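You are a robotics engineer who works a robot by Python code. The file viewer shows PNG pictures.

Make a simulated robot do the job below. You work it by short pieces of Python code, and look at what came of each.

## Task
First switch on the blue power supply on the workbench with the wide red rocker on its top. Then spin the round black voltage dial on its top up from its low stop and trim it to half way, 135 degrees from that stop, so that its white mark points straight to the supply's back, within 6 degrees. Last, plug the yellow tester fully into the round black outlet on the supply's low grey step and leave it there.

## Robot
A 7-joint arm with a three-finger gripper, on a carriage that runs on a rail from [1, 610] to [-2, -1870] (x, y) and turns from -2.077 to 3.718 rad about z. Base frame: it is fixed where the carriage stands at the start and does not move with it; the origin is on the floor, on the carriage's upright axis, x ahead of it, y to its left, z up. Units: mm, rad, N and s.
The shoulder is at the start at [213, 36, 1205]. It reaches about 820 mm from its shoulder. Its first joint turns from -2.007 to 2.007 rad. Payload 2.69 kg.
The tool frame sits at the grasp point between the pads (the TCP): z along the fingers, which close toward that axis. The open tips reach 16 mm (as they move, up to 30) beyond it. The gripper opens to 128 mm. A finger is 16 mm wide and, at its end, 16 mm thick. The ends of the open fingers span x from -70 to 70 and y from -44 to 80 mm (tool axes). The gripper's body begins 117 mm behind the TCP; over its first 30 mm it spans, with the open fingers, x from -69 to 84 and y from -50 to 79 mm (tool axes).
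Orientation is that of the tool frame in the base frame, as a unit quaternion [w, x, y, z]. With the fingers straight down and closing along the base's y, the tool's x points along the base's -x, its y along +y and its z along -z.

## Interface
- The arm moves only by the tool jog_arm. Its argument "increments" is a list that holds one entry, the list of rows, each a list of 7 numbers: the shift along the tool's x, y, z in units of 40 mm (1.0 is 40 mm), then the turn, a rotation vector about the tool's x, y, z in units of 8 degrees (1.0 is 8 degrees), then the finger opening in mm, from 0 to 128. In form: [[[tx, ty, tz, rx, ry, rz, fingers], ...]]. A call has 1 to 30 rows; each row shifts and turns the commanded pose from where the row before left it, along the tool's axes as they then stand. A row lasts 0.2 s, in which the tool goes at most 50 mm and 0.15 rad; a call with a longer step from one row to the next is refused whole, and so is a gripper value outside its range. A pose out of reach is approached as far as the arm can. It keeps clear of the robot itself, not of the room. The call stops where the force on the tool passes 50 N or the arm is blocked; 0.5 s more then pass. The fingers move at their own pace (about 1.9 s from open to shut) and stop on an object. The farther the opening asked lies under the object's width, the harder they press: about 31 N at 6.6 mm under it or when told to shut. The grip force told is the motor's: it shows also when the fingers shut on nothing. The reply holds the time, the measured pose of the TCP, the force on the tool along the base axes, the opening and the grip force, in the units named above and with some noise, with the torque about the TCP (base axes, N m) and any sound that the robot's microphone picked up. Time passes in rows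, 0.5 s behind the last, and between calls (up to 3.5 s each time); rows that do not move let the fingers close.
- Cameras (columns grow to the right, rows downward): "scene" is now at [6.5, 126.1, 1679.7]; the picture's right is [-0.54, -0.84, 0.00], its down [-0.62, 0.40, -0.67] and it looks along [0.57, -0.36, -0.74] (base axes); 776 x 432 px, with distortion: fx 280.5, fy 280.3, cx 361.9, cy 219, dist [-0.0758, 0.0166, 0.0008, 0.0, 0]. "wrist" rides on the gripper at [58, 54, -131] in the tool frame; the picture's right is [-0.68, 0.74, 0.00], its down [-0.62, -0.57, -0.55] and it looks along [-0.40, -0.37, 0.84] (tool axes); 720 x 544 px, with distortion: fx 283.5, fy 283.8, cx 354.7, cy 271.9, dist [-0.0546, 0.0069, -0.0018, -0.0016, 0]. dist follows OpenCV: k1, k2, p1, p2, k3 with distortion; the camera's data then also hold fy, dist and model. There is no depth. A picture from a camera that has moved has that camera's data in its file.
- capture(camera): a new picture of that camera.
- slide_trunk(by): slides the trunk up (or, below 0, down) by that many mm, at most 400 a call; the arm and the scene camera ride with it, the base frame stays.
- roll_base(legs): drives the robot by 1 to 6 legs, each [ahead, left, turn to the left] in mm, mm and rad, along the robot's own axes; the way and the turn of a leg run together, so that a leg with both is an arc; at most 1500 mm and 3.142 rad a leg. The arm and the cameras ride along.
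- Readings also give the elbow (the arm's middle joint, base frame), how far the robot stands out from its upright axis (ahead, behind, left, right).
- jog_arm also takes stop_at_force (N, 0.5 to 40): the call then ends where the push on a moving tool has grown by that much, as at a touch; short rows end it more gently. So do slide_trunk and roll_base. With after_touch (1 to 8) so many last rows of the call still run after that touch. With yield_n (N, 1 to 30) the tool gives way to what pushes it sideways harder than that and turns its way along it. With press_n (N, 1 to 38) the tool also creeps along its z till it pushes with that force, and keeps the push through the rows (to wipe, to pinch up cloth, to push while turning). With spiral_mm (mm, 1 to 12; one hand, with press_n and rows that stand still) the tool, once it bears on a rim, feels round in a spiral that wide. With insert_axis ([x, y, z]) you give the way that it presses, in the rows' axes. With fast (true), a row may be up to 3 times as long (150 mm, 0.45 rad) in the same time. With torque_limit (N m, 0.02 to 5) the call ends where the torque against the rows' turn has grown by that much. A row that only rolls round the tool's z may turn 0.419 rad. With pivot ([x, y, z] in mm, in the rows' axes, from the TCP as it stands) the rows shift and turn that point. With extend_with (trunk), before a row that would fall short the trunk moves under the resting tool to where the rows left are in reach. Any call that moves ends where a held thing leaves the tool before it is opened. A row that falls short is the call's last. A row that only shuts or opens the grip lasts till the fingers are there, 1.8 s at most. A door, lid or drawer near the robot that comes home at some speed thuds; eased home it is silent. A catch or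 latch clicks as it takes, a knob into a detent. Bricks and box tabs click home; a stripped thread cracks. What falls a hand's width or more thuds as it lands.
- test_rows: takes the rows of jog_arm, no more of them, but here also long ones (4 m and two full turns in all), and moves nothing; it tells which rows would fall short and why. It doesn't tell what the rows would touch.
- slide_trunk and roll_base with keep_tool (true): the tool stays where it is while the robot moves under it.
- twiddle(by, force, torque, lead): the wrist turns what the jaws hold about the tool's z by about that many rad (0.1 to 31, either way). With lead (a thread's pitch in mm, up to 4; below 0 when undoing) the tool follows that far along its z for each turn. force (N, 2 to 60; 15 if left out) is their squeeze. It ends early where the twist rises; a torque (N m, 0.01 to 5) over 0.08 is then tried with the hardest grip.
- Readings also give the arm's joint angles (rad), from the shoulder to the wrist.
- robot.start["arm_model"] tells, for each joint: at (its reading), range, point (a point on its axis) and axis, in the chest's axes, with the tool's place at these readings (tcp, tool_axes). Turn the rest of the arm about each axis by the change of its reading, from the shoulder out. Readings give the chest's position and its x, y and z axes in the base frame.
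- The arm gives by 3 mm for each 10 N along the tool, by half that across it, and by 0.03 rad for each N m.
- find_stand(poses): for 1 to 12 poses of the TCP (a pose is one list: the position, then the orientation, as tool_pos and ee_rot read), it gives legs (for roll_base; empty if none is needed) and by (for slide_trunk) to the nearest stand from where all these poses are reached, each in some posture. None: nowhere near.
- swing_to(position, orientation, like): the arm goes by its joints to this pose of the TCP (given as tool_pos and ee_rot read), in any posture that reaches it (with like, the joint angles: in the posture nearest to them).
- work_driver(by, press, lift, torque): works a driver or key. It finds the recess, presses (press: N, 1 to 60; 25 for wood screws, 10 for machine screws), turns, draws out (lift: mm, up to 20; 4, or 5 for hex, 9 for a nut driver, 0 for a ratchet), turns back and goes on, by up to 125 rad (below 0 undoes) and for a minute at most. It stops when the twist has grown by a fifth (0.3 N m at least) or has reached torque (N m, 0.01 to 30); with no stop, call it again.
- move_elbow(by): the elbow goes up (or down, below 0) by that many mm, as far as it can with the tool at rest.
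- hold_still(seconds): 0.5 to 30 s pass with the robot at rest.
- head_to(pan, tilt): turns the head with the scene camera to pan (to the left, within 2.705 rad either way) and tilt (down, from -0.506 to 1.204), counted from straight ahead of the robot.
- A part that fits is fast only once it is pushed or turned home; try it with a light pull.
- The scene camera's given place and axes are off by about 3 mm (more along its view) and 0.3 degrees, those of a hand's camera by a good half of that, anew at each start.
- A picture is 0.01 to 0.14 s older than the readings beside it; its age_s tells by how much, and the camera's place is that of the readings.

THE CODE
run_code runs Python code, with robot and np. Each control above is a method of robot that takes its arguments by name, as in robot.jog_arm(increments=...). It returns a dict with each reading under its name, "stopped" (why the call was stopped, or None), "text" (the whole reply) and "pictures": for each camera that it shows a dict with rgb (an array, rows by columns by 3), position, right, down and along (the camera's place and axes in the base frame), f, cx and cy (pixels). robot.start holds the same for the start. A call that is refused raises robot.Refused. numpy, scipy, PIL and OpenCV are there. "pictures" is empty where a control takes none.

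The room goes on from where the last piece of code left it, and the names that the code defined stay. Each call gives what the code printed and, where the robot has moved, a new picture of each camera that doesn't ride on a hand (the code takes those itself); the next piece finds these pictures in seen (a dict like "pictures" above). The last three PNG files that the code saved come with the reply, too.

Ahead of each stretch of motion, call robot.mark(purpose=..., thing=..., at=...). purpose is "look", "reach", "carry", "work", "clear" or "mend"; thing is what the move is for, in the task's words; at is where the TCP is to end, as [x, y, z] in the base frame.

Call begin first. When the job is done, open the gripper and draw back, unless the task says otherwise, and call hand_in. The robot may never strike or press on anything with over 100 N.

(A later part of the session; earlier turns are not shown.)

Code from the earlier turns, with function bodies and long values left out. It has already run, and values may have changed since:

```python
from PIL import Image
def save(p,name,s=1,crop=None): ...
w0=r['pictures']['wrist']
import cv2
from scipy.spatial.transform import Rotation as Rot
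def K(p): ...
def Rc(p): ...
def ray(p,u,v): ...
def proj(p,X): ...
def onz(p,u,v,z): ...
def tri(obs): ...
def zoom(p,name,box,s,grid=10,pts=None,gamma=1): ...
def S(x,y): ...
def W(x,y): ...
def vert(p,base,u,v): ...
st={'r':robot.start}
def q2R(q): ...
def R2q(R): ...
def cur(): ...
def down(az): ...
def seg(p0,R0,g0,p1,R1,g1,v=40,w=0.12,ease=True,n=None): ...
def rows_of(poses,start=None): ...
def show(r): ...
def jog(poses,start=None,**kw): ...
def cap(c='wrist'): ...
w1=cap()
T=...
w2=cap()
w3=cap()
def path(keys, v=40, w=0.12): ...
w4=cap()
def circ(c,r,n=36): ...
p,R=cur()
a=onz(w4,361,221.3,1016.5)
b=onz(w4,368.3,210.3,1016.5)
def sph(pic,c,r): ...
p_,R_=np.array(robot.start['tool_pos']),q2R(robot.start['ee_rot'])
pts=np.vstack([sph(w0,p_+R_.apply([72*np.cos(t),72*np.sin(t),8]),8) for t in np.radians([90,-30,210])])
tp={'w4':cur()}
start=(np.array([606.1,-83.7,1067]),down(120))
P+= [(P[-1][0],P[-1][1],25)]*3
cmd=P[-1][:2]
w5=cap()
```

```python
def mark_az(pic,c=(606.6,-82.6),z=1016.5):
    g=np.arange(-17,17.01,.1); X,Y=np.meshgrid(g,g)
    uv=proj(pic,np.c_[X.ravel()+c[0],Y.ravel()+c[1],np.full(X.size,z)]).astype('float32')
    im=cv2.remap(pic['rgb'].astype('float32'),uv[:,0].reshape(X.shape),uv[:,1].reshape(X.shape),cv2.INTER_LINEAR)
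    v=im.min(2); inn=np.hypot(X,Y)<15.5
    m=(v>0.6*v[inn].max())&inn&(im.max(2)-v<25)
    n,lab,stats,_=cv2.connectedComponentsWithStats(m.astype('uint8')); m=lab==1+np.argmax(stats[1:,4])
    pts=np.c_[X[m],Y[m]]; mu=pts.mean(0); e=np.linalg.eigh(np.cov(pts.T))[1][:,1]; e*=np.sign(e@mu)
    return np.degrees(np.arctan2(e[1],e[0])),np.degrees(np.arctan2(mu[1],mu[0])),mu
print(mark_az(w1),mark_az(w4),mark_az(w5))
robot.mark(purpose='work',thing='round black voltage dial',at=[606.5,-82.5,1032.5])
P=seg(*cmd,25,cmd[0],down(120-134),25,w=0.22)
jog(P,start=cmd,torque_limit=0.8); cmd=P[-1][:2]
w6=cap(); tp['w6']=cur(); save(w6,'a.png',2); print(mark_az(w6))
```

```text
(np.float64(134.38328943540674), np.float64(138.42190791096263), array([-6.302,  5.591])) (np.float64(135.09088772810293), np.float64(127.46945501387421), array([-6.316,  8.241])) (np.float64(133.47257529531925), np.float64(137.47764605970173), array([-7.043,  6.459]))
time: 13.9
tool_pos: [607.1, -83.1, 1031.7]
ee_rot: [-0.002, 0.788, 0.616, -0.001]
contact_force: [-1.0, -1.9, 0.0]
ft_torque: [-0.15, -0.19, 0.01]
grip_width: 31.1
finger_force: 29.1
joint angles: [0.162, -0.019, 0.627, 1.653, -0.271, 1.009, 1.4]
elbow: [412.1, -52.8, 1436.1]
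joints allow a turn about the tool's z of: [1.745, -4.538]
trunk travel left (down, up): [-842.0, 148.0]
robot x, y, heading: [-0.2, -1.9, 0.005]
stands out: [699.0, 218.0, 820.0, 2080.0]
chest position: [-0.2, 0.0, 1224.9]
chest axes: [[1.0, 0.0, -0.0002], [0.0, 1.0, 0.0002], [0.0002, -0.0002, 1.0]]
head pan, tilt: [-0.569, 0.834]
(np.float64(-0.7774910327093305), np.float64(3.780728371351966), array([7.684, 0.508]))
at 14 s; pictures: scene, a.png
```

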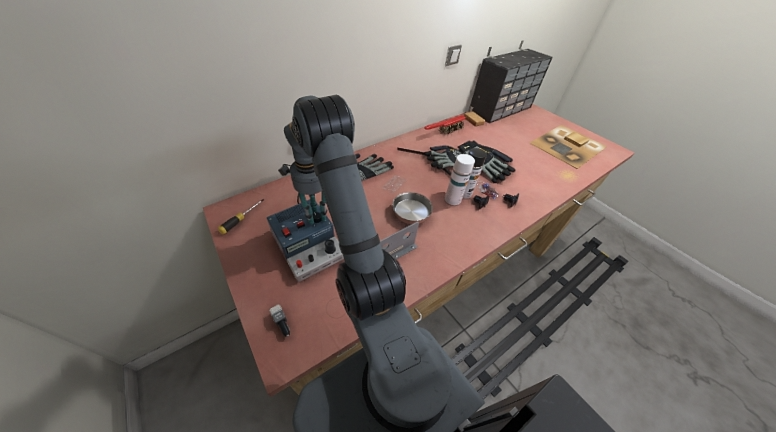

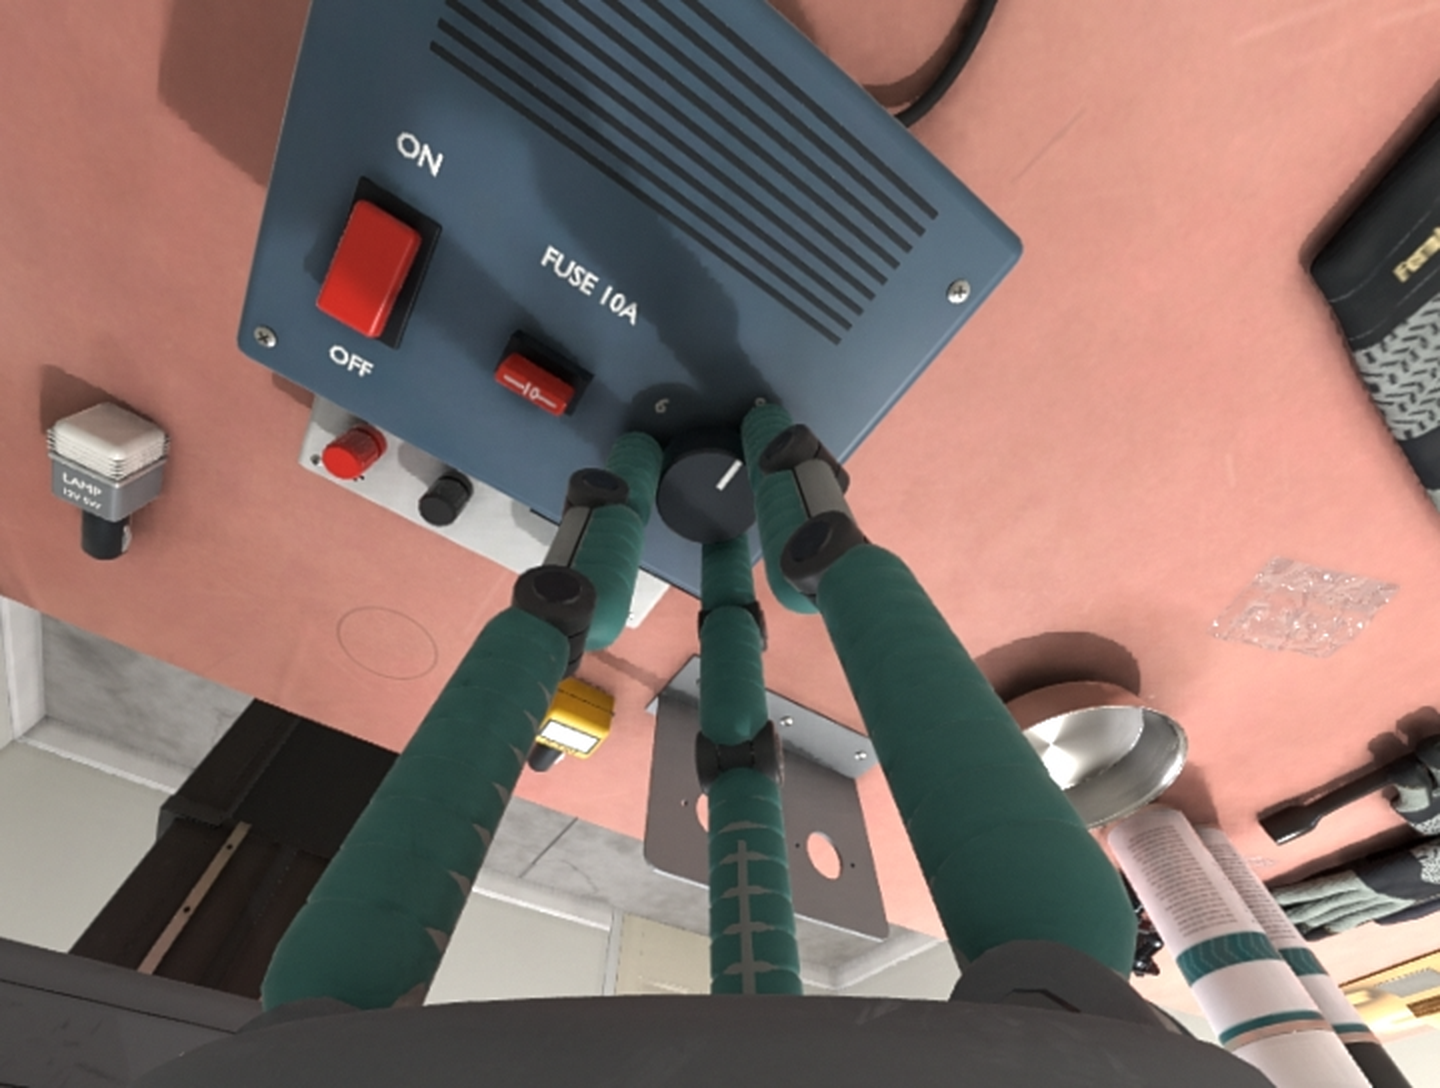

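```python
from scipy.optimize import least_squares
def ortho(pic,c,z,h=12,s=.2,hy=None):
    gx=np.arange(-h,h+1e-6,s); gy=np.arange(-(hy or h),(hy or h)+1e-6,s); X,Y=np.meshgrid(gx,gy)
    uv=proj(pic,np.c_[X.ravel()+c[0],Y.ravel()+c[1],np.full(X.size,z)]).astype('float32')
    return cv2.remap(pic['rgb'].astype('float32'),uv[:,0].reshape(X.shape),uv[:,1].reshape(X.shape),cv2.INTER_CUBIC)
pics=dict(w0=w0,w1=w1,w2=w2,w3=w3,w4=w4,w5=w5,w6=w6)
seeds={'OFF':(w4,504.5,146,997,9),'ON':(w4,500,228,997,8),'3':(w4,376.5,188,997,4),'15':(w4,326,199,997,4.5),'sFL':(w4,541,128.5,998,5),'sFR':(w4,308.7,177.8,998,5),'sBL':(w4,523.7,276.7,998,5),'sBR':(w4,347.3,307,998,5),
'FUSE':(w6,284,135,997,8),'6':(w6,330,202.5,997,4),'minus':(w4,423.5,14,936,5),'OUT':(w4,322,42,936,6),'stR':(w4,287,49.3,937,4.5),'pl1':(w4,105.5,32,900,7),'pl2':(w4,39.5,57,900,7),'plc':(w4,41,84,898,8),'foil':(w4,99,306,896,25),'ring':(w0,244.5,268,896,40)}
obs=[];X0={}
for k,(ref,u,v,z,h) in seeds.items():
    c=onz(ref,u,v,z); X0[k]=c; t=ortho(ref,c,z,h).mean(2); out=[]
    for n,pc in pics.items():
        if (c-pc['position'])@pc['along']<50: continue
        uv=proj(pc,c)[0]
        if not(8<uv[0]<712 and 8<uv[1]<490): continue
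        m=cv2.matchTemplate(cv2.GaussianBlur(ortho(pc,c,z,h+7).mean(2),(0,0),3),cv2.GaussianBlur(t,(0,0),3),cv2.TM_CCOEFF_NORMED); _,sc,_,loc=cv2.minMaxLoc(m)
        d=np.array(loc)*.2-7
        if sc>.72 and abs(d).max()<6.8: obs.append((k,n,proj(pc,c+[*d,0])[0])); out.append((n,round(sc,2),d.round(1).tolist()))
    print(k,c,out)
def adj(pc,he,dp=np.zeros(6)):
    q=dict(pc); R=Rc(pc); q['position']=pc['position']+R@(he[:3]+dp[:3]); R=R@Rot.from_rotvec(np.radians(he[3:]+dp[3:])).as_matrix()
    q['right'],q['down'],q['along']=R.T; return q
ks=[k for k in seeds if sum(o[0]==k for o in obs)>1]; ns=list(pics)
def res(x):
    he=x[:6]; dp=x[6:6+6*len(ns)].reshape(-1,6); X=x[6+6*len(ns):].reshape(-1,3)
    pp={n:adj(pics[n],he,dp[i]) for i,n in enumerate(ns)}
    r=[(proj(pp[n],X[ks.index(k)])[0]-uv)/.35 for k,n,uv in obs if k in ks]
    return np.r_[np.ravel(r),he[:3]/1.8,he[3:]/.2,(dp/[.2,.2,.2,.03,.03,.03]).ravel()]
x=np.r_[np.zeros(6+6*len(ns)),np.ravel([X0[k] for k in ks])]
sol=least_squares(res,x,loss='soft_l1'); HE=sol.x[:6]; print('HE',HE,'rms',np.sqrt(np.mean(sol.fun**2)), np.sqrt(np.diag(np.linalg.inv(sol.jac.T@sol.jac)))[:6])
print(sol.x[6:6+6*len(ns)].reshape(-1,6))
for k,X in zip(ks,sol.x[6+6*len(ns):].reshape(-1,3)): print(k,X)
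```

```text
OFF [578.924  26.853 997.   ] [('w0', 0.91, [0.6, -3.6]), ('w1', 0.99, [0.2, -3.2]), ('w2', 0.99, [-1.4, -3.4]), ('w3', 0.99, [-0.2, -3.8]), ('w4', 1.0, [0.0, 0.0]), ('w5', 0.99, [-1.2, -2.4]), ('w6', 0.99, [-2.6, -0.8])]
ON [640.294  26.81  997.   ] [('w4', 1.0, [0.0, 0.0]), ('w5', 0.97, [-1.6, -2.4]), ('w6', 0.95, [-2.8, -1.2])]
3 [589.139 -62.703 997.   ] [('w0', 0.82, [-0.6, -3.2]), ('w1', 0.98, [0.0, -2.8]), ('w2', 0.99, [-1.4, -3.0]), ('w3', 0.99, [0.0, -4.2]), ('w4', 1.0, [0.0, 0.0]), ('w5', 0.77, [-1.4, -1.8])]
15 [ 589.164 -100.054  997.   ] [('w0', 0.8, [0.0, -2.6]), ('w1', 0.96, [0.0, -2.8]), ('w2', 0.95, [-1.6, -2.8]), ('w3', 0.94, [-0.2, -4.6]), ('w4', 1.0, [0.0, 0.0]), ('w5', 0.77, [-2.0, -2.0])]
sFL [572.28   50.051 998.   ] [('w0', 0.73, [-0.4, -2.8]), ('w1', 0.9, [0.0, -3.2]), ('w2', 0.88, [-1.6, -3.4]), ('w3', 0.87, [-0.4, -3.6]), ('w4', 1.0, [0.0, 0.0]), ('w5', 0.98, [-1.2, -2.2]), ('w6', 0.95, [-2.6, -0.8])]
sFR [ 571.557 -107.584  998.   ] [('w0', 0.8, [0.6, -0.4]), ('w1', 0.93, [0.0, -2.2]), ('w2', 0.74, [-1.2, -1.8]), ('w4', 1.0, [0.0, 0.0]), ('w5', 0.99, [-0.8, -1.8])]
sBL [692.133  50.208 998.   ] [('w0', 0.75, [-2.2, -3.4]), ('w1', 0.77, [-1.6, -3.4]), ('w2', 0.77, [-3.0, -3.6]), ('w3', 0.78, [-0.6, -3.8]), ('w4', 1.0, [0.0, 0.0]), ('w5', 0.97, [-2.2, -2.2])]
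sBR [ 691.178 -108.138  998.   ] [('w0', 0.75, [-2.0, -1.2]), ('w4', 1.0, [0.0, 0.0]), ('w5', 0.93, [-1.4, -1.6]), ('w6', 0.9, [-3.2, -0.4])]
FUSE [633.296 -17.635 997.   ] [('w4', 0.94, [2.8, 1.0]), ('w5', 0.99, [1.4, -1.2]), ('w6', 1.0, [0.0, 0.0])]
6 [614.55  -57.648 997.   ] [('w0', 0.83, [3.2, -2.0]), ('w1', 0.98, [2.8, -2.2]), ('w2', 0.99, [1.4, -2.2]), ('w3', 0.99, [3.0, -3.6]), ('w6', 1.0, [0.0, 0.0])]
minus [491.112  -6.309 936.   ] [('w0', 0.85, [1.2, -4.0]), ('w1', 0.99, [0.2, -3.2]), ('w2', 0.99, [-1.2, -3.6]), ('w3', 0.99, [-0.6, -4.0]), ('w4', 1.0, [0.0, 0.0])]
OUT [491.832 -81.535 936.   ] [('w0', 0.75, [1.2, -3.0]), ('w1', 0.92, [0.2, -3.0]), ('w2', 0.92, [-1.2, -3.2]), ('w3', 0.9, [-0.8, -4.2]), ('w4', 0.99, [0.0, 0.0]), ('w5', 0.9, [-1.4, -2.2])]
stR [ 490.434 -108.05   937.   ] [('w0', 0.8, [0.6, -3.0]), ('w1', 0.87, [0.4, -2.8]), ('w4', 1.0, [0.0, 0.0]), ('w5', 0.99, [-1.0, -2.2])]
pl1 [ 436.501 -259.824  900.   ] [('w1', 0.82, [0.2, -2.6]), ('w2', 0.78, [-0.8, -2.2]), ('w3', 0.74, [-1.0, -4.6]), ('w4', 1.0, [0.0, 0.0]), ('w5', 0.98, [-1.2, -2.6])]
pl2 [ 436.285 -329.94   900.   ] [('w1', 0.85, [0.2, -2.4]), ('w2', 0.75, [-1.0, -2.4]), ('w4', 1.0, [0.0, 0.0])]
plc [ 453.188 -346.351  898.   ] [('w1', 0.98, [-0.4, -3.2]), ('w2', 0.96, [-1.4, -4.0]), ('w4', 1.0, [0.0, 0.0])]
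foil [ 698.598 -480.507  896.   ] [('w4', 1.0, [0.0, 0.0]), ('w5', 0.81, [-0.2, -2.8])]
ring [347.089  -5.544 896.   ] [('w0', 1.0, [0.0, 0.0]), ('w6', 0.95, [-4.0, 4.2])]
HE [ 0.606 -0.207 -0.523 -0.071 -0.05   0.038] rms 0.8747375621684834 [0.474 1.068 1.585 0.075 0.08  0.102]
[[ 0.059  0.071 -0.019 -0.023  0.015  0.002]
 [-0.261 -0.509 -0.151  0.03  -0.012 -0.005]
 [ 0.539  0.299 -0.274 -0.011 -0.008  0.005]
 [-0.184 -0.884  0.183  0.015  0.006  0.005]
 [-1.159 -0.134  0.186  0.013 -0.039 -0.032]
 [ 0.743  0.63   0.084 -0.015  0.015  0.032]
 [ 0.064  0.07  -0.056 -0.005  0.01  -0.006]]
OFF [578.045  24.882 999.457]
ON [638.439  24.585 999.41 ]
3 [587.981 -63.458 999.582]
15 [ 587.859 -100.559  999.516]
sFL [ 571.399   47.908 1000.333]
sFR [ 570.878 -107.9    999.726]
sBL [ 688.815   47.734 1000.675]
sBR [ 688.267 -108.068 1000.859]
FUSE [634.311 -18.206 999.542]
6 [615.961 -57.664 999.94 ]
minus [491.3    -7.899 939.495]
OUT [491.783 -82.151 939.395]
stR [ 490.495 -108.441  939.959]
pl1 [ 436.844 -258.72   903.373]
pl2 [ 436.594 -328.014  903.457]
plc [ 453.867 -341.897  904.033]
foil [ 695.754 -475.78   901.034]
ring [347.167  -2.178 900.077]
at 14 s; pictures: none, as the robot has not moved
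```

```python
nm={id(v):k for k,v in pics.items()}
extra=dict(T); extra['outlet']=[(w0,285,370.5),(w1,209.7,197.8),(w4,333.2,78.3)]; extra['dial']=[(w0,316.5,413.8),(w1,269.2,282.5),(w4,356.1,226.8)]
obs=[o for o in obs if o[0] not in extra]
for k,o in extra.items():
    o=[a for a in o if id(a[0]) in nm]; X0[k]=tri(o)[0]
    obs+=[(k,nm[id(a[0])],np.array(a[1:])) for a in o]
    if k not in ks: ks.append(k)
def res(x):
    he=x[:6]; dp=x[6:6+6*len(ns)].reshape(-1,6); X=x[6+6*len(ns):].reshape(-1,3)
    pp={n:adj(pics[n],he,dp[i]) for i,n in enumerate(ns)}
    r=[(proj(pp[n],X[ks.index(k)])[0]-uv)/.3 for k,n,uv in obs if k in ks]
    return np.r_[np.ravel(r),he[:3]/1.8,he[3:]/.2,(dp/[.7,.7,.7,.07,.07,.07]).ravel()]
x=np.r_[np.zeros(6+6*len(ns)),np.ravel([X0[k] for k in ks])]
sol=least_squares(res,x,loss='soft_l1',f_scale=2); HE=sol.x[:6]; print('HE',HE,'rms',np.sqrt(np.mean(sol.fun**2)))
print(sol.x[6:6+6*len(ns)].reshape(-1,6))
PP={n:adj(pics[n],HE,sol.x[6+6*i:12+6*i]) for i,n in enumerate(ns)}
for k,X in zip(ks,sol.x[6+6*len(ns):].reshape(-1,3)): print(k,X)
AM=robot.start['arm_model']; Q0=np.array(AM['at']); PT=np.array(AM['point']); AX=np.array(AM['axis']); AX/=np.linalg.norm(AX,axis=1)[:,None]; RG=np.array(AM['range'])
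def fk(q,chest=(-.5,.3,1224.9),yaw=0):
    R=Rot.from_euler('z',yaw).as_matrix(); t=np.array(chest,float); pts=[]
    for i in range(7):
        pts.append(R@PT[i]+t)
        Ri=cv2.Rodrigues(AX[i]*(q[i]-Q0[i]))[0]; t=t+R@(PT[i]-Ri@PT[i]); R=R@Ri
    return R@AM['tcp']+t, Rot.from_matrix(R@np.array(AM['tool_axes']).T), np.array(pts)
print(fk(st['r']['joint angles']),cur())
zoom(w6,'a.png',(240,300,460,480),5)
```

```text
HE [ 0.162 -0.195 -0.214 -0.013  0.029  0.121] rms 0.5199537529391225
[[ 0.052  0.309 -0.07  -0.051  0.024  0.044]
 [-0.467 -0.401 -0.43   0.025  0.007 -0.015]
 [ 0.713  0.5   -0.605 -0.01  -0.028  0.024]
 [-0.343 -0.865  0.316  0.019  0.015  0.019]
 [-0.948 -0.329  0.619  0.042 -0.076 -0.062]
 [ 0.82   0.459  0.287 -0.012  0.016  0.049]
 [ 0.192  0.206 -0.152 -0.015  0.039 -0.048]]
OFF [577.979  24.755 999.165]
ON [638.335  24.49  999.101]
3 [587.81  -63.501 999.241]
15 [ 587.633 -100.526  999.122]
sFL [ 571.341   47.777 1000.06 ]
sFR [ 570.712 -107.831  999.45 ]
sBL [ 688.834   47.528 1000.389]
sBR [ 688.241 -108.313 1000.134]
FUSE [634.179 -18.289 999.146]
6 [615.816 -57.776 999.562]
minus [491.213  -7.827 939.086]
OUT [491.683 -82.011 938.93 ]
stR [ 490.397 -108.278  939.508]
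pl1 [ 436.587 -258.574  902.378]
pl2 [ 436.425 -327.505  902.811]
plc [ 453.684 -341.304  903.428]
foil [ 695.552 -476.063  899.231]
ring [347.215  -2.391 899.185]
d1 [ 363.681 -111.032  930.327]
d2 [ 383.035 -111.293  930.343]
d3 [ 382.329 -147.593  929.324]
d4 [ 363.502 -146.465  930.208]
tip [ 311.562 -127.501  917.915]
outlet [516.839 -78.023 972.707]
dial [ 605.786  -82.301 1016.742]
(array([ 606.492,  -81.779, 1031.768]), Rotation.from_matrix(array([[ 0.238,  0.971, -0.002],
                            [ 0.971, -0.238, -0.001],
                            [-0.001, -0.002, -1.   ]])), array([[  59.5  ,    0.3  , 1124.9  ],
       [ 214.436,  -24.973, 1204.9  ],
       [ 214.436,  -24.973, 1224.9  ],
       [ 409.319,  -53.137, 1436.899],
       [ 488.052,  -64.439, 1414.964],
       [ 607.122,  -81.609, 1311.767],
       [ 606.963,  -81.682, 1241.768]])) (array([ 607.1,  -83.1, 1031.7]), Rotation.from_matrix(array([[ 0.241,  0.97 , -0.004],
                            [ 0.97 , -0.241,  0.002],
                            [ 0.001, -0.004, -1.   ]])))
at 14 s; pictures: a.png
```

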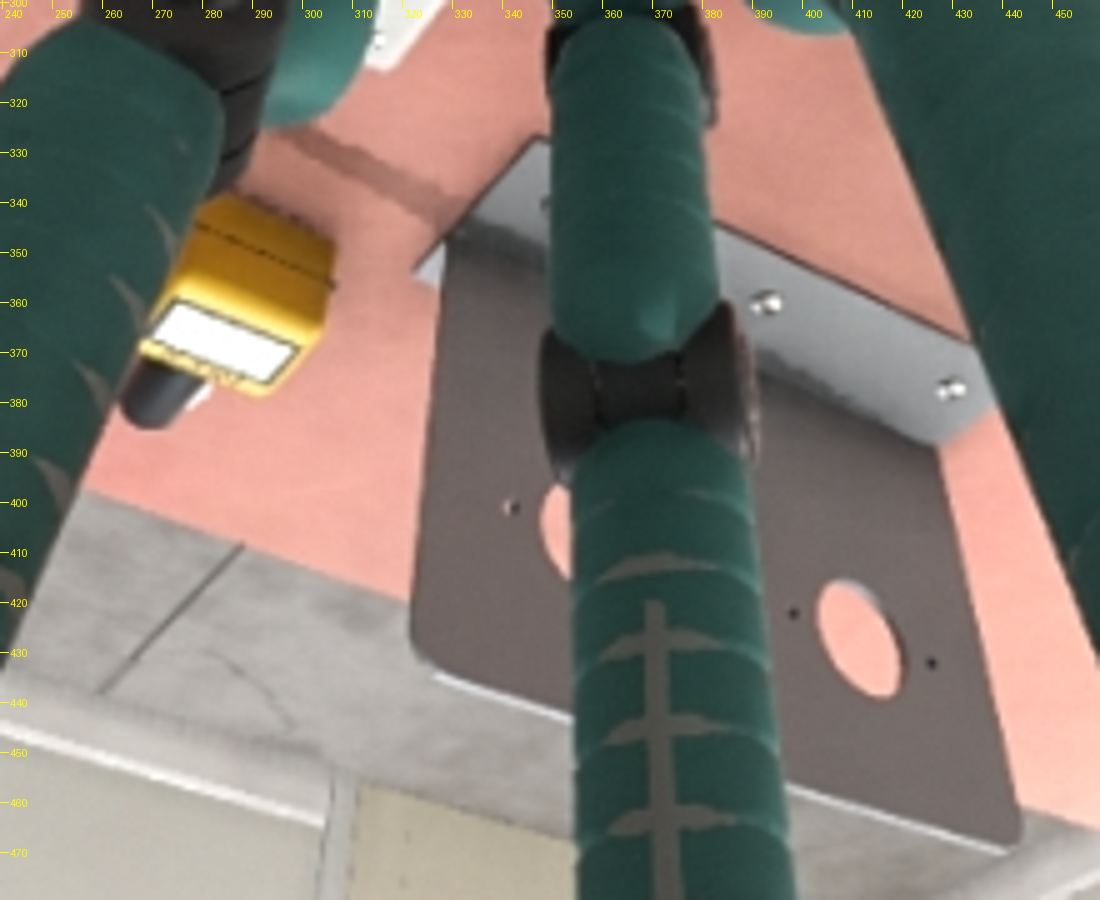

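```python
W1,W6,W0=PP['w1'],PP['w6'],PP['w0']
print('seam',[onz(W1,u,v,915) for u,v in [(113.5,113),(98,143),(82,86)]], [onz(W6,u,v,915) for u,v in [(278.5,344.3),(306.5,357)]])
print(tri([(W1,113.5,113),(W6,278.5,344.3),(W0,228,319)]),tri([(W1,98,143),(W6,306.5,357)]))
b=onz(W6,328.5,348,902); print('plate',b,vert(W6,b,321.5,430), onz(W6,427,389,902))
def box(x0,x1,y0,y1,z0,z1,n=8):
    P=[];t=np.linspace(0,1,n)
    for a in (y0,y1):
        for b in (z0,z1): P+=[(x0+(x1-x0)*k,a,b) for k in t]
    for a in (x0,x1):
        for b in (z0,z1): P+=[(a,y0+(y1-y0)*k,b) for k in t]
        for b in (y0,y1): P+=[(a,b,z0+(z1-z0)*k) for k in t]
    return np.array(P)
B=box(355,391,-149.5,-109,899.5,930)
t=np.linspace(0,2*np.pi,16); C=np.vstack([np.c_[x+0*t,-128.5+10*np.cos(t),915+10*np.sin(t)] for x in (322,355)])
zoom(W1,'a.png',(10,40,140,170),8,pts=proj(W1,np.vstack([B,C])))
zoom(W0,'b.png',(170,280,250,350),12,pts=proj(W0,np.vstack([B,C])))
def horiz(yaw,pitch=0):
    return Rot.from_euler('z',yaw,degrees=True)*Rot.from_euler('y',-90+pitch,degrees=True)*down(0)
print(horiz(0).as_matrix())
pick=[368,-129,933]+R2q(down(0))
print('pick',robot.find_stand(poses=[pick])['text'])
for yaw in (0,-15,-30,-45):
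    R=horiz(yaw); p=np.array([517,-78,987])-R.apply([0,0,18])
    print(yaw,robot.find_stand(poses=[list(map(float,p))+R2q(R),list(map(float,p+[0,0,55]))+R2q(R),pick])['text'])
    print('   ',robot.test_rows(increments=[rows_of([(np.array([600,-82,1090]),down(-10),60),(np.array([368,-129,1050]),down(0),60),(np.array([368,-129,933]),down(0),60),(np.array([368,-110,1030]),down(0),60),(p+[0,0,70],R,60),(p,R,60)])])['text'])
```

```text
seam [array([ 391.495, -108.14 ,  915.   ]), array([ 391.502, -149.381,  915.   ]), array([ 358.435, -107.522,  915.   ])] [array([ 390.675, -108.069,  915.   ]), array([ 389.076, -149.156,  915.   ])]
(array([ 390.306, -108.544,  914.228]), [array([-0.8, -0.7]), array([ 0.3, -0.2]), array([0.2, 0.1])]) (array([ 392.757, -147.551,  917.975]), [array([-0.3,  0.1]), array([-0.1, -0.2])])
plate [ 407.066 -171.048  902.   ] [ 407.594 -172.091 1012.916] [ 409.847 -345.816  902.   ]
[[ 0.  0.  1.]
 [ 1.  0.  0.]
 [ 0.  1. -0.]]
pick legs: []
by: 0.0
0 legs: []
by: 0.0
    would fall short: row 5, 6 (row 5: the arm would meet the robot's body; short by 21.0 mm and 0.227 rad; another posture of the arm reaches the last pose; with extend_with the robot looks for a place from which the rows are in reach)
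-15 legs: []
by: 0.0
    every row is in reach
-30 legs: []
by: 0.0
    every row is in reach
-45 legs: []
by: 0.0
    would fall short: row 5 (row 5: joint 2 at its end (1 is at the shoulder); short by 97.0 mm and 1.134 rad; another posture of the arm reaches the last pose; with extend_with the robot looks for a place from which the rows are in reach)
at 14 s; pictures: scene, a.png, b.png
```

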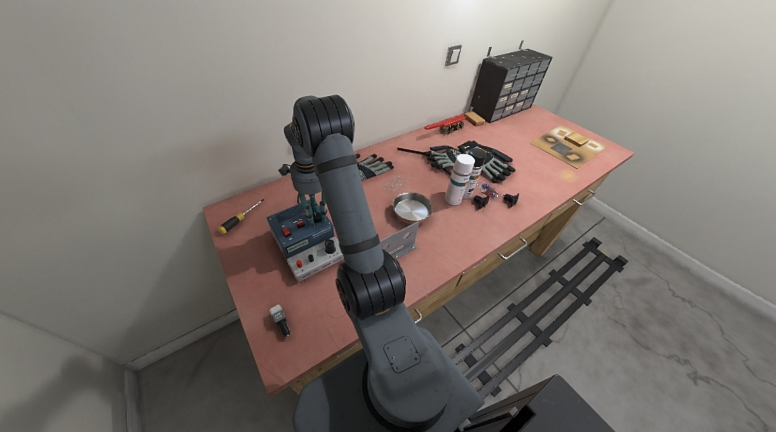

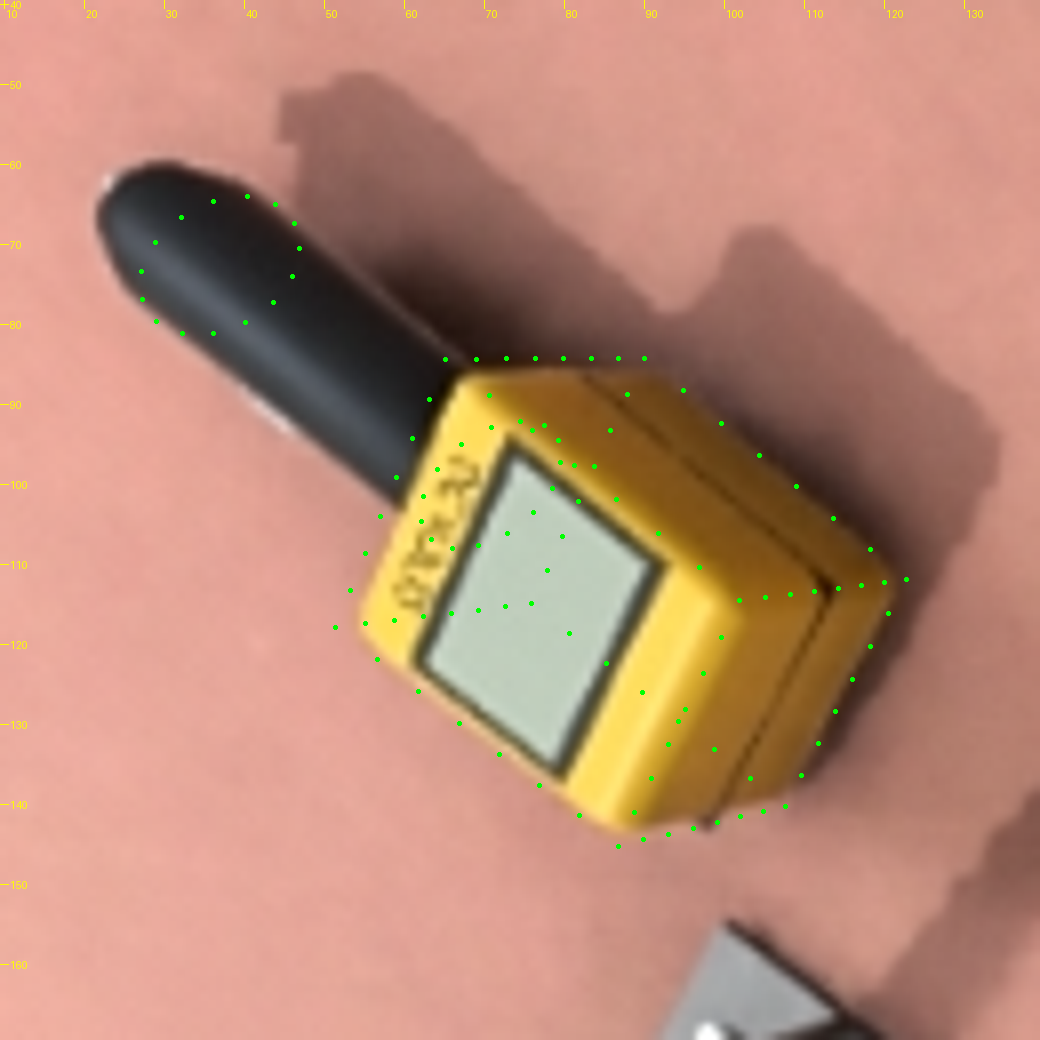

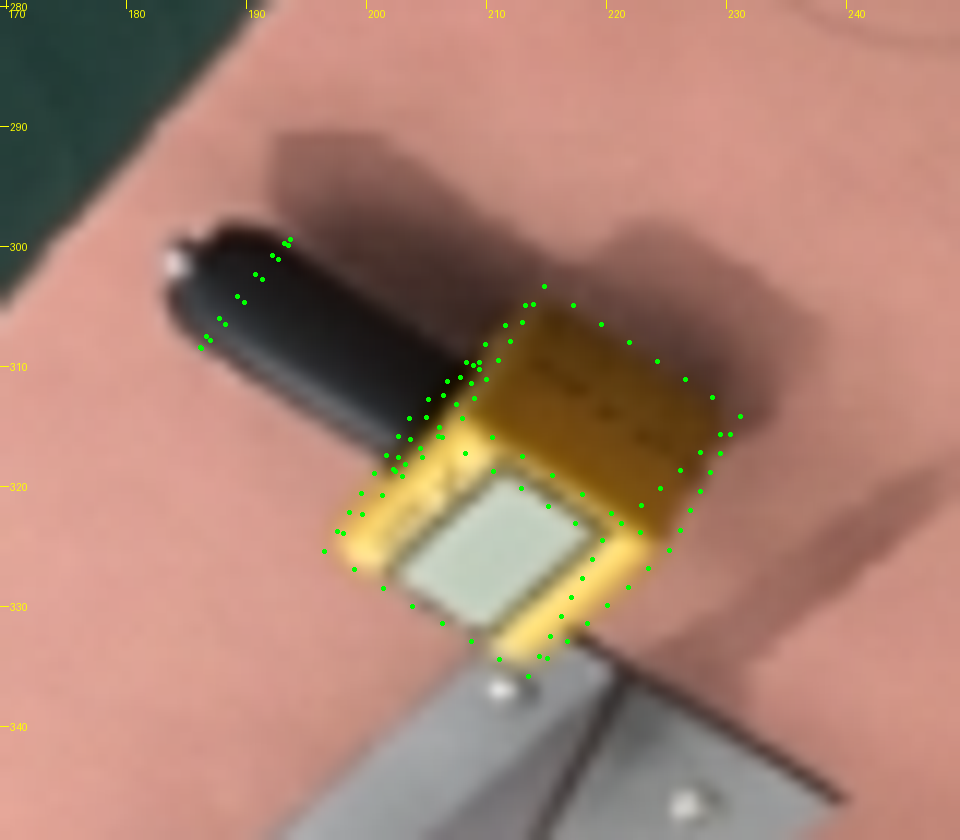

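```python
def hand_pts(p,R,g):
    P=[];r=g/2+8
    for t in np.radians([90,-30,210]):
        for rr,z,rad in [(r,22,8),(r,5,8),(r+6,-8,13),(r+4,-25,13),(r+6,-45,14),((r+40)/2+6,-80,13),(42,-117,14)]:
            P.append((*(p+R.apply([rr*np.cos(t),rr*np.sin(t),z])),rad))
    for t in np.linspace(0,2*np.pi,16):
        for z in (-120,-150,-180): P.append((*(p+R.apply([55*np.cos(t),55*np.sin(t),z])),5))
    P.append((*(p+R.apply([62,58,-140])),28)); P.append((*(p+R.apply([0,0,-280])),60))
    return np.array(P)
OBS=dict(plate=([404,-347,900],[412,-170,1024]),supply=([562,-118,900],[698,58,1000]),step=([484,-116,900],[562,56,940]),dial=([590,-99,1000],[623,-66,1017]),fuse=([600,-32,1000],[620,-5,1020]),posts=([508,-17,940],[526,40,962]),outlet=([502,-93,940],[532,-63,973]),lamp=([335,125,900],[430,175,935]),bench=([240,-1500,800],[950,255,900]))
def clear(P,extra=None):
    out={}
    for k,(lo,hi) in OBS.items():
        m=1e9
        for p,R,g in P:
            H=hand_pts(p,R,g)
            if extra is not None: H=np.vstack([H,np.c_[p+R.apply(extra[:,:3]),extra[:,3]]])
            m=min(m,(np.linalg.norm(np.maximum(0,np.maximum(np.array(lo)-H[:,:3],H[:,:3]-hi)),axis=1)-H[:,3]).min())
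        out[k]=int(m)
    return out
A=[(cmd[0],cmd[1],44)]+seg(*cmd,44,[604,-82.5,1064],down(-14),52,n=3)
B=path([(A[-1][0],A[-1][1],52),([540,-88,1076],down(-10),60),([420,-108,1058],down(-3),68),([367.8,-129,995],down(-0.5),68)],v=42)
print(clear(B)); print(robot.test_rows(increments=[rows_of(A+B,cmd)])['text'])
robot.mark(purpose='clear',thing='round black voltage dial',at=[604,-82.5,1064])
jog(A,start=cmd); cmd=A[-1][:2]
w7=cap(); print(mark_az(w7))
robot.mark(purpose='reach',thing='yellow tester',at=[367.8,-129,995])
jog(B,start=cmd); cmd=B[-1][:2]
w8=cap(); tp['w8']=cur(); save(w8,'a.png',2); zoom(w7,'b.png',(275,160,435,300),6)
```

```text
{'plate': 21, 'supply': 36, 'step': 74, 'dial': 20, 'fuse': 26, 'posts': 90, 'outlet': 64, 'lamp': 209, 'bench': 65}
every row is in reach
time: 16.1
tool_pos: [606.3, -80.9, 1064.7]
ee_rot: [-0.002, 0.788, 0.616, 0.0]
contact_force: [-0.4, -0.4, 0.0]
ft_torque: [0.0, -0.01, -0.02]
grip_width: 51.7
finger_force: 0.1
joint angles: [0.164, -0.023, 0.562, 1.62, -0.305, 1.126, 1.367]
elbow: [399.6, -54.3, 1448.9]
joints allow a turn about the tool's z of: [1.745, -4.538]
trunk travel left (down, up): [-842.0, 148.0]
robot x, y, heading: [-0.2, -1.9, 0.005]
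stands out: [697.0, 219.0, 820.0, 2080.0]
chest position: [-0.4, 0.3, 1224.9]
chest axes: [[1.0, 0.0, -0.0001], [0.0, 1.0, 0.0], [0.0001, 0.0, 1.0]]
head pan, tilt: [-0.569, 0.834]
(np.float64(-1.091780286994444), np.float64(-1.5983568092086016), array([ 9.208, -0.257]))
time: 20.0
tool_pos: [368.5, -129.7, 995.0]
ee_rot: [0.001, 0.711, 0.703, -0.001]
contact_force: [-1.1, 0.1, -0.2]
ft_torque: [0.02, -0.03, 0.01]
grip_width: 68.6
finger_force: 0.1
joint angles: [-0.494, 1.368, 0.393, 2.354, -0.117, 0.456, 0.593]
elbow: [288.0, -32.4, 1475.5]
joints allow a turn about the tool's z of: [2.443, -3.665]
trunk travel left (down, up): [-842.0, 148.0]
robot x, y, heading: [-0.2, -1.9, 0.005]
stands out: [447.0, 219.0, 820.0, 2080.0]
chest position: [-0.5, 0.4, 1224.9]
chest axes: [[1.0, 0.0, 0.0], [0.0, 1.0, -0.0001], [0.0, 0.0001, 1.0]]
head pan, tilt: [-0.569, 0.834]
at 20 s; pictures: scene, a.png, b.png
```

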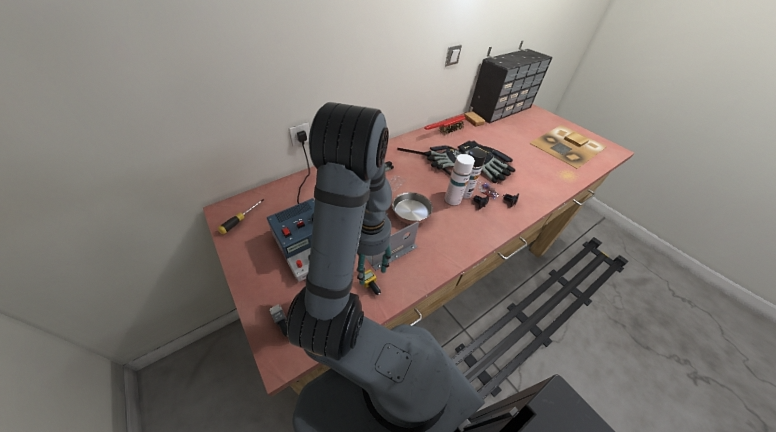

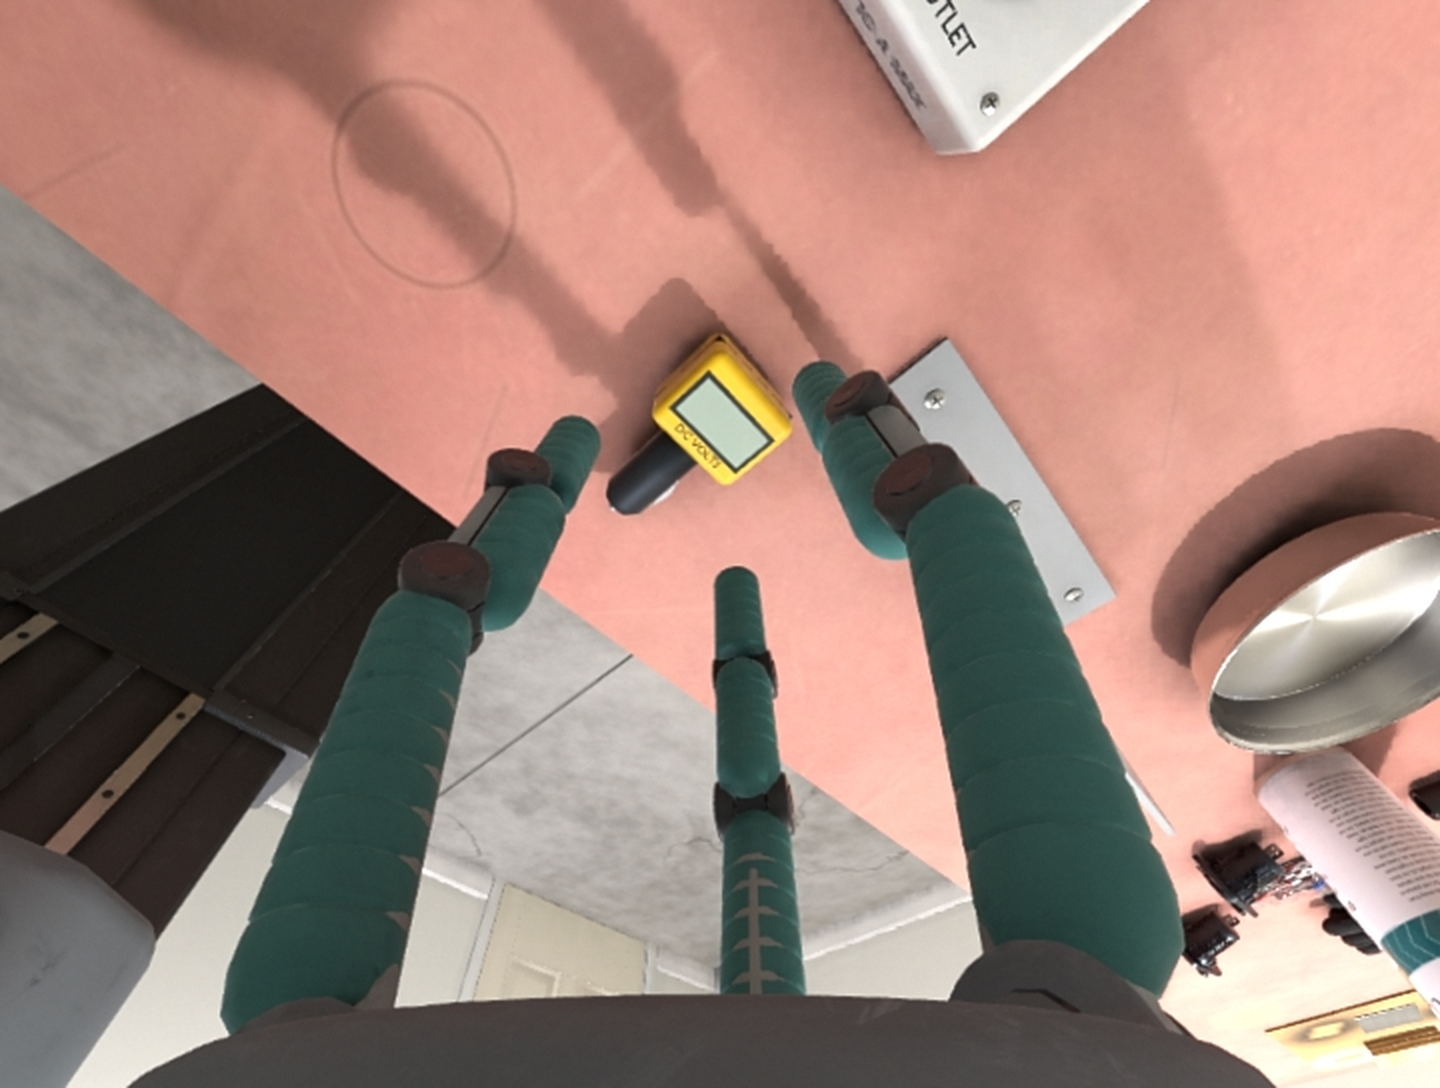

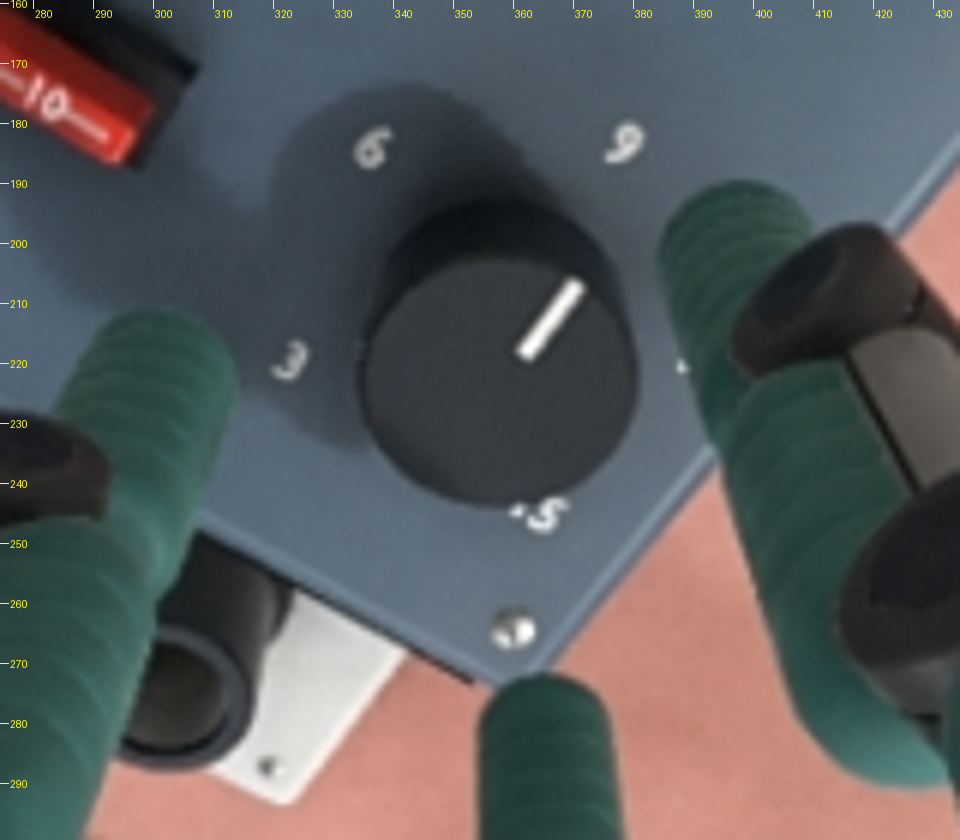

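```python
W8=adj(w8,HE)
B_=box(356,391,-149,-109,900,930)
zoom(W8,'a.png',(290,155,410,270),10,pts=proj(W8,np.vstack([B_,C])))
def ik(p,R,q1,seed,chest=(-.5,.3,1224.9),yaw=0):
    def f(x):
        a,b,_=fk(np.r_[q1,x],chest,yaw); return np.r_[(a-p)/100,(b.inv()*R).as_rotvec()]
    s=least_squares(f,seed); return np.r_[q1,s.x],np.abs(s.fun).max()
for yaw in (-5,-15,-25):
    R=horiz(yaw); p=np.array([517,-78,1020])-R.apply([0,0,18])
    for q1 in (-1.9,-1.5,-1.1,0.6,1.0,1.4,1.9):
        sh=np.array([59.5+157*np.cos(q1),-157*np.sin(q1)]); wr=p-R.apply([0,0,280]); az=np.arctan2(wr[1]-sh[1],wr[0]-sh[0])
        q,e=ik(p,R,q1,[-az-q1,1.4,1.9,-.5,1.8,0.5])
        print(yaw,q,round(e,3),'margin',np.minimum(q-RG[:,0],RG[:,1]-q).min().round(2),fk(q)[2][3].round())
```

```text
-5 [-1.9    2.66   1.342  1.932  1.769  2.062 -2.349] 0.0 margin -0.3 [ 217.  -49. 1256.]
-5 [-1.5    2.449  1.349  2.073  1.494  2.183 -2.552] 0.0 margin -0.09 [ 238.  -77. 1254.]
-5 [-1.1    2.235  1.387  2.236  1.224  2.268 -2.815] 0.0 margin 0.12 [ 252. -122. 1243.]
-5 [ 0.6   -1.525  1.841  2.61  -3.298  3.142 -1.874] 0.015 margin -0.44 [ 350.  125. 1114.]
-5 [ 1.    -1.827  1.606  2.515 -3.543  9.425 -2.273] 0.009 margin -6.56 [ 338.   78. 1180.]
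-5 [ 1.4   -2.053  3.206 -1.829 -1.595  0.886  2.625] 0.0 margin -1.86 [  44. -187.  941.]
-5 [ 1.9   -2.327  2.979 -1.624 -4.185  5.64  -0.254] 0.0 margin -2.78 [  20. -143.  936.]
-15 [-1.9    2.497  1.346  2.036  1.985  2.256 -2.463] 0.0 margin -0.14 [ 247.  -13. 1255.]
-15 [-1.5    2.283  1.374  2.196  1.578  2.521 -2.795] 0.0 margin 0.07 [ 275.  -47. 1247.]
-15 [-1.1    2.061  1.45   2.361  1.002  2.886 -3.361] 0.0 margin -0.36 [ 296.  -97. 1225.]
-15 [ 0.6   -1.741  1.662  2.544 -2.386  2.127 -1.246] 0.0 margin 0.02 [ 307.  169. 1164.]
-15 [ 1.    -1.996  1.485  2.407 -2.6    2.231 -1.642] 0.0 margin 0.16 [ 302.  111. 1215.]
-15 [ 1.4   -2.221  1.39   2.244 -2.817  8.534 -1.937] 0.0 margin -5.67 [ 283.   57. 1242.]
-15 [ 1.9   -2.49   2.869 -1.5   -4.267  5.268  0.006] 0.0 margin -2.41 [  45. -124.  939.]
-25 [-1.9    2.301  2.89  -1.525 -3.253  6.042 -1.342] 0.0 margin -3.18 [ 43. 134. 938.]
-25 [-1.5    2.053  3.065 -1.709  0.431  0.283  1.01 ] 0.0 margin -1.74 [ 60. 164. 936.]
-25 [-1.1    1.771  3.283 -1.884  0.865  0.335  0.558] 0.0 margin -1.92 [ 72. 187. 946.]
-25 [ 0.6   -1.77   1.504  2.428 -2.145  1.876 -1.379] 0.0 margin 0.14 [ 302.  178. 1209.]
-25 [ 1.    -2.052  1.393  2.253 -2.288  1.968 -1.712] 0.0 margin 0.3 [ 288.  119. 1241.]
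-25 [ 1.4   -2.3    1.349  2.068 -2.46   8.285 -1.965] 0.0 margin -5.42 [ 265.   71. 1254.]
-25 [ 1.9   -2.589  2.726 -1.316 -4.26   4.948  0.198] 0.0 margin -2.09 [ 74. -95. 948.]
at 20 s; pictures: a.png
```

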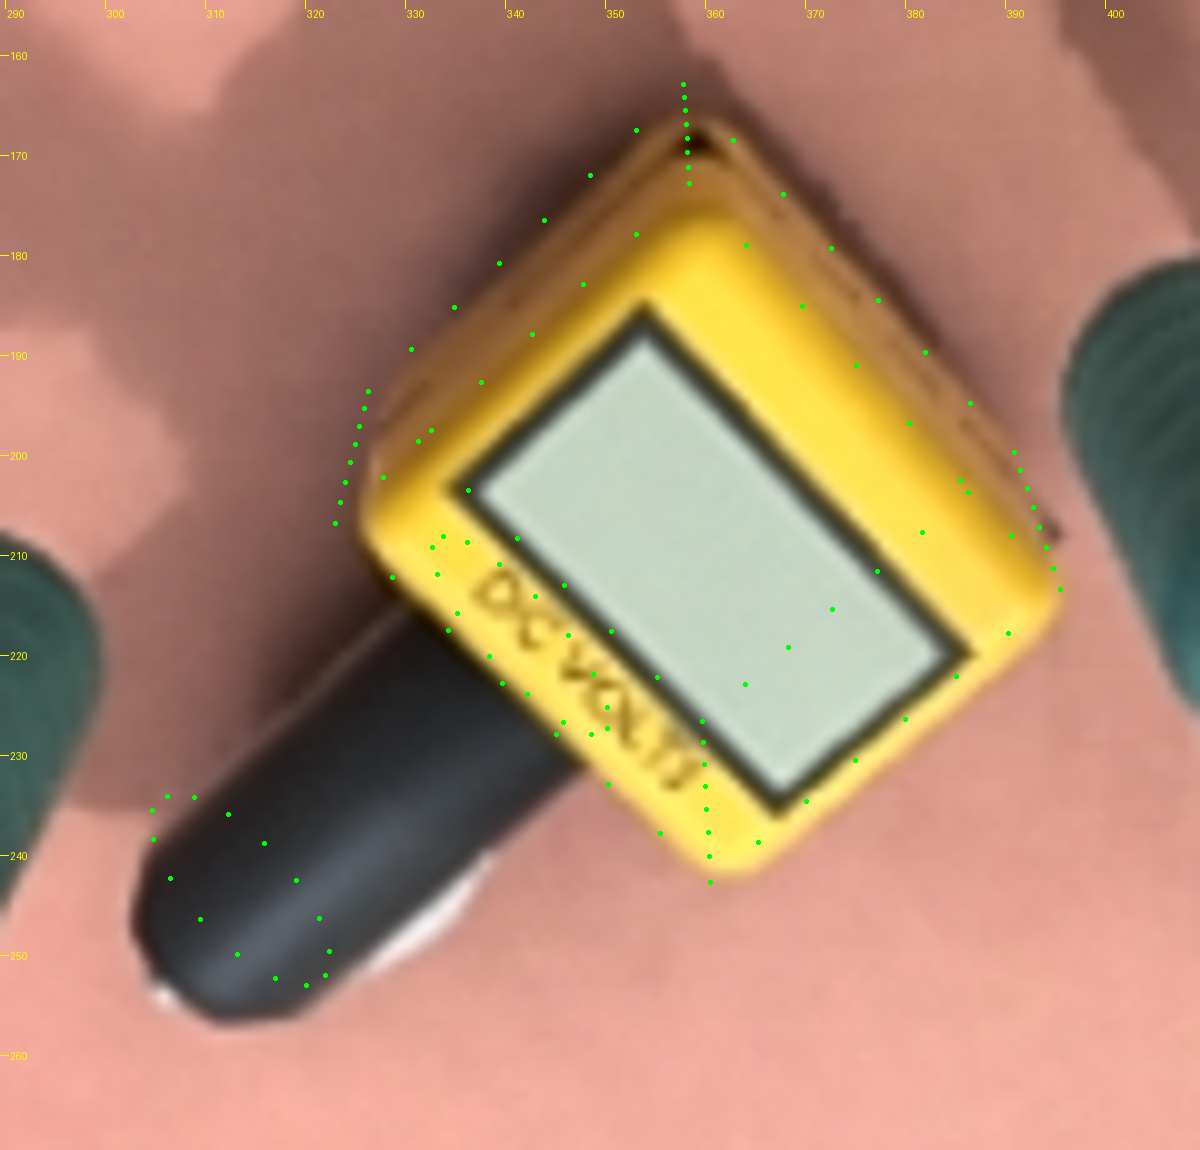

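```python
d8=[(353.9,184.3),(387,219.8),(367.2,236.6),(333.5,203.3)]
D=[]
for k,(u,v) in zip(['d1','d2','d3','d4'],d8):
    X,e=tri([(PP[nm[id(a[0])]],a[1],a[2]) for a in T[k]]+[(W8,u,v)]); print(k,X,e,onz(W8,u,v,930.5)); D.append(onz(W8,u,v,930.5))
D=np.array(D); print(D.mean(0)); ax=D[1]+D[0]-D[2]-D[3]; sd=D[0]+D[3]-D[1]-D[2]; print(np.degrees(np.arctan2(ax[1],ax[0])),np.degrees(np.arctan2(sd[1],sd[0])),np.linalg.norm(ax)/2,np.linalg.norm(sd)/2)
d8=[d8[3],d8[0],d8[1],d8[2]]
for k,(u,v) in zip(['d1','d2','d3','d4'],d8):
    X,e=tri([(PP[nm[id(a[0])]],a[1],a[2]) for a in T[k]]+[(W8,u,v)]); print(k,X,e)
print('tip',onz(W8,305.8,254,915),'seam',onz(W8,359.2,167.3,915),onz(W8,395.8,208,915))
print('step screw',onz(W8,494.5,51,939.5),'ring',onz(W8,212,92,900))
print(fk(st['r']['joint angles'])[0], tp['w8'][1].inv().apply(w8['position']-tp['w8'][0]))
for k in ('w4','w5','w6'): print(tp[k][1].inv().apply(pics[k]['position']-tp[k][0]))
o=ortho(W8,(355,-129),930,h=50,s=.1,hy=35); Image.fromarray(np.clip(o,0,255).astype('uint8')).save('a.png')
o=ortho(W8,(355,-129),915,h=50,s=.1,hy=35); Image.fromarray(np.clip(o,0,255).astype('uint8')).save('b.png')
```

```text
d1 [ 370.326 -112.374  928.532] [array([3.1, 1.8]), array([7.9, 6.6]), array([-13.4,  11.8])] [ 383.507 -112.394  930.5  ]
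d2 [ 380.74  -135.67   914.996] [array([-4.8, -0. ]), array([ 0.1, 15.4]), array([-15. , -16.9])] [ 383.329 -148.27   930.5  ]
d3 [ 376.76  -144.952  934.138] [array([-2.8, -0.5]), array([-8.4, -5.4]), array([ 10.5, -12.2])] [ 363.444 -148.443  930.5  ]
d4 [ 368.164 -120.166  950.01 ] [array([5. , 2.2]), array([ -3.6, -15.8]), array([11.7, 13.9])] [ 363.543 -112.255  930.5  ]
[ 373.456 -130.341  930.5  ]
0.04949561359200639 89.779948509824 19.924220397808238 36.03233069094898
d1 [ 363.489 -111.882  929.668] [array([-0.3, -0. ]), array([0.1, 0.5]), array([-0.3, -0.7])]
d2 [ 383.078 -112.101  929.816] [array([-0., -0.]), array([0.1, 0.7]), array([-0.7, -0.2])]
d3 [ 382.486 -148.433  928.937] [array([ 0.1, -0. ]), array([0.1, 0.7]), array([-0.9,  0. ])]
d4 [ 363.262 -147.947  929.249] [array([-0.4,  0. ]), array([0.1, 0.8]), array([-0.7, -1. ])]
tip [ 309.508 -130.655  915.   ] seam [ 391.71  -109.345  915.   ] [ 391.615 -151.51   915.   ]
step screw [ 490.71  -109.567  939.5  ] ring [350.823  -4.836 900.   ]
[ 367.323 -128.304  995.075] [  58.827   52.636 -131.766]
[  59.646   55.617 -130.513]
[  59.214   54.866 -131.157]
[  59.695   51.688 -131.475]
at 20 s; pictures: a.png, b.png
```

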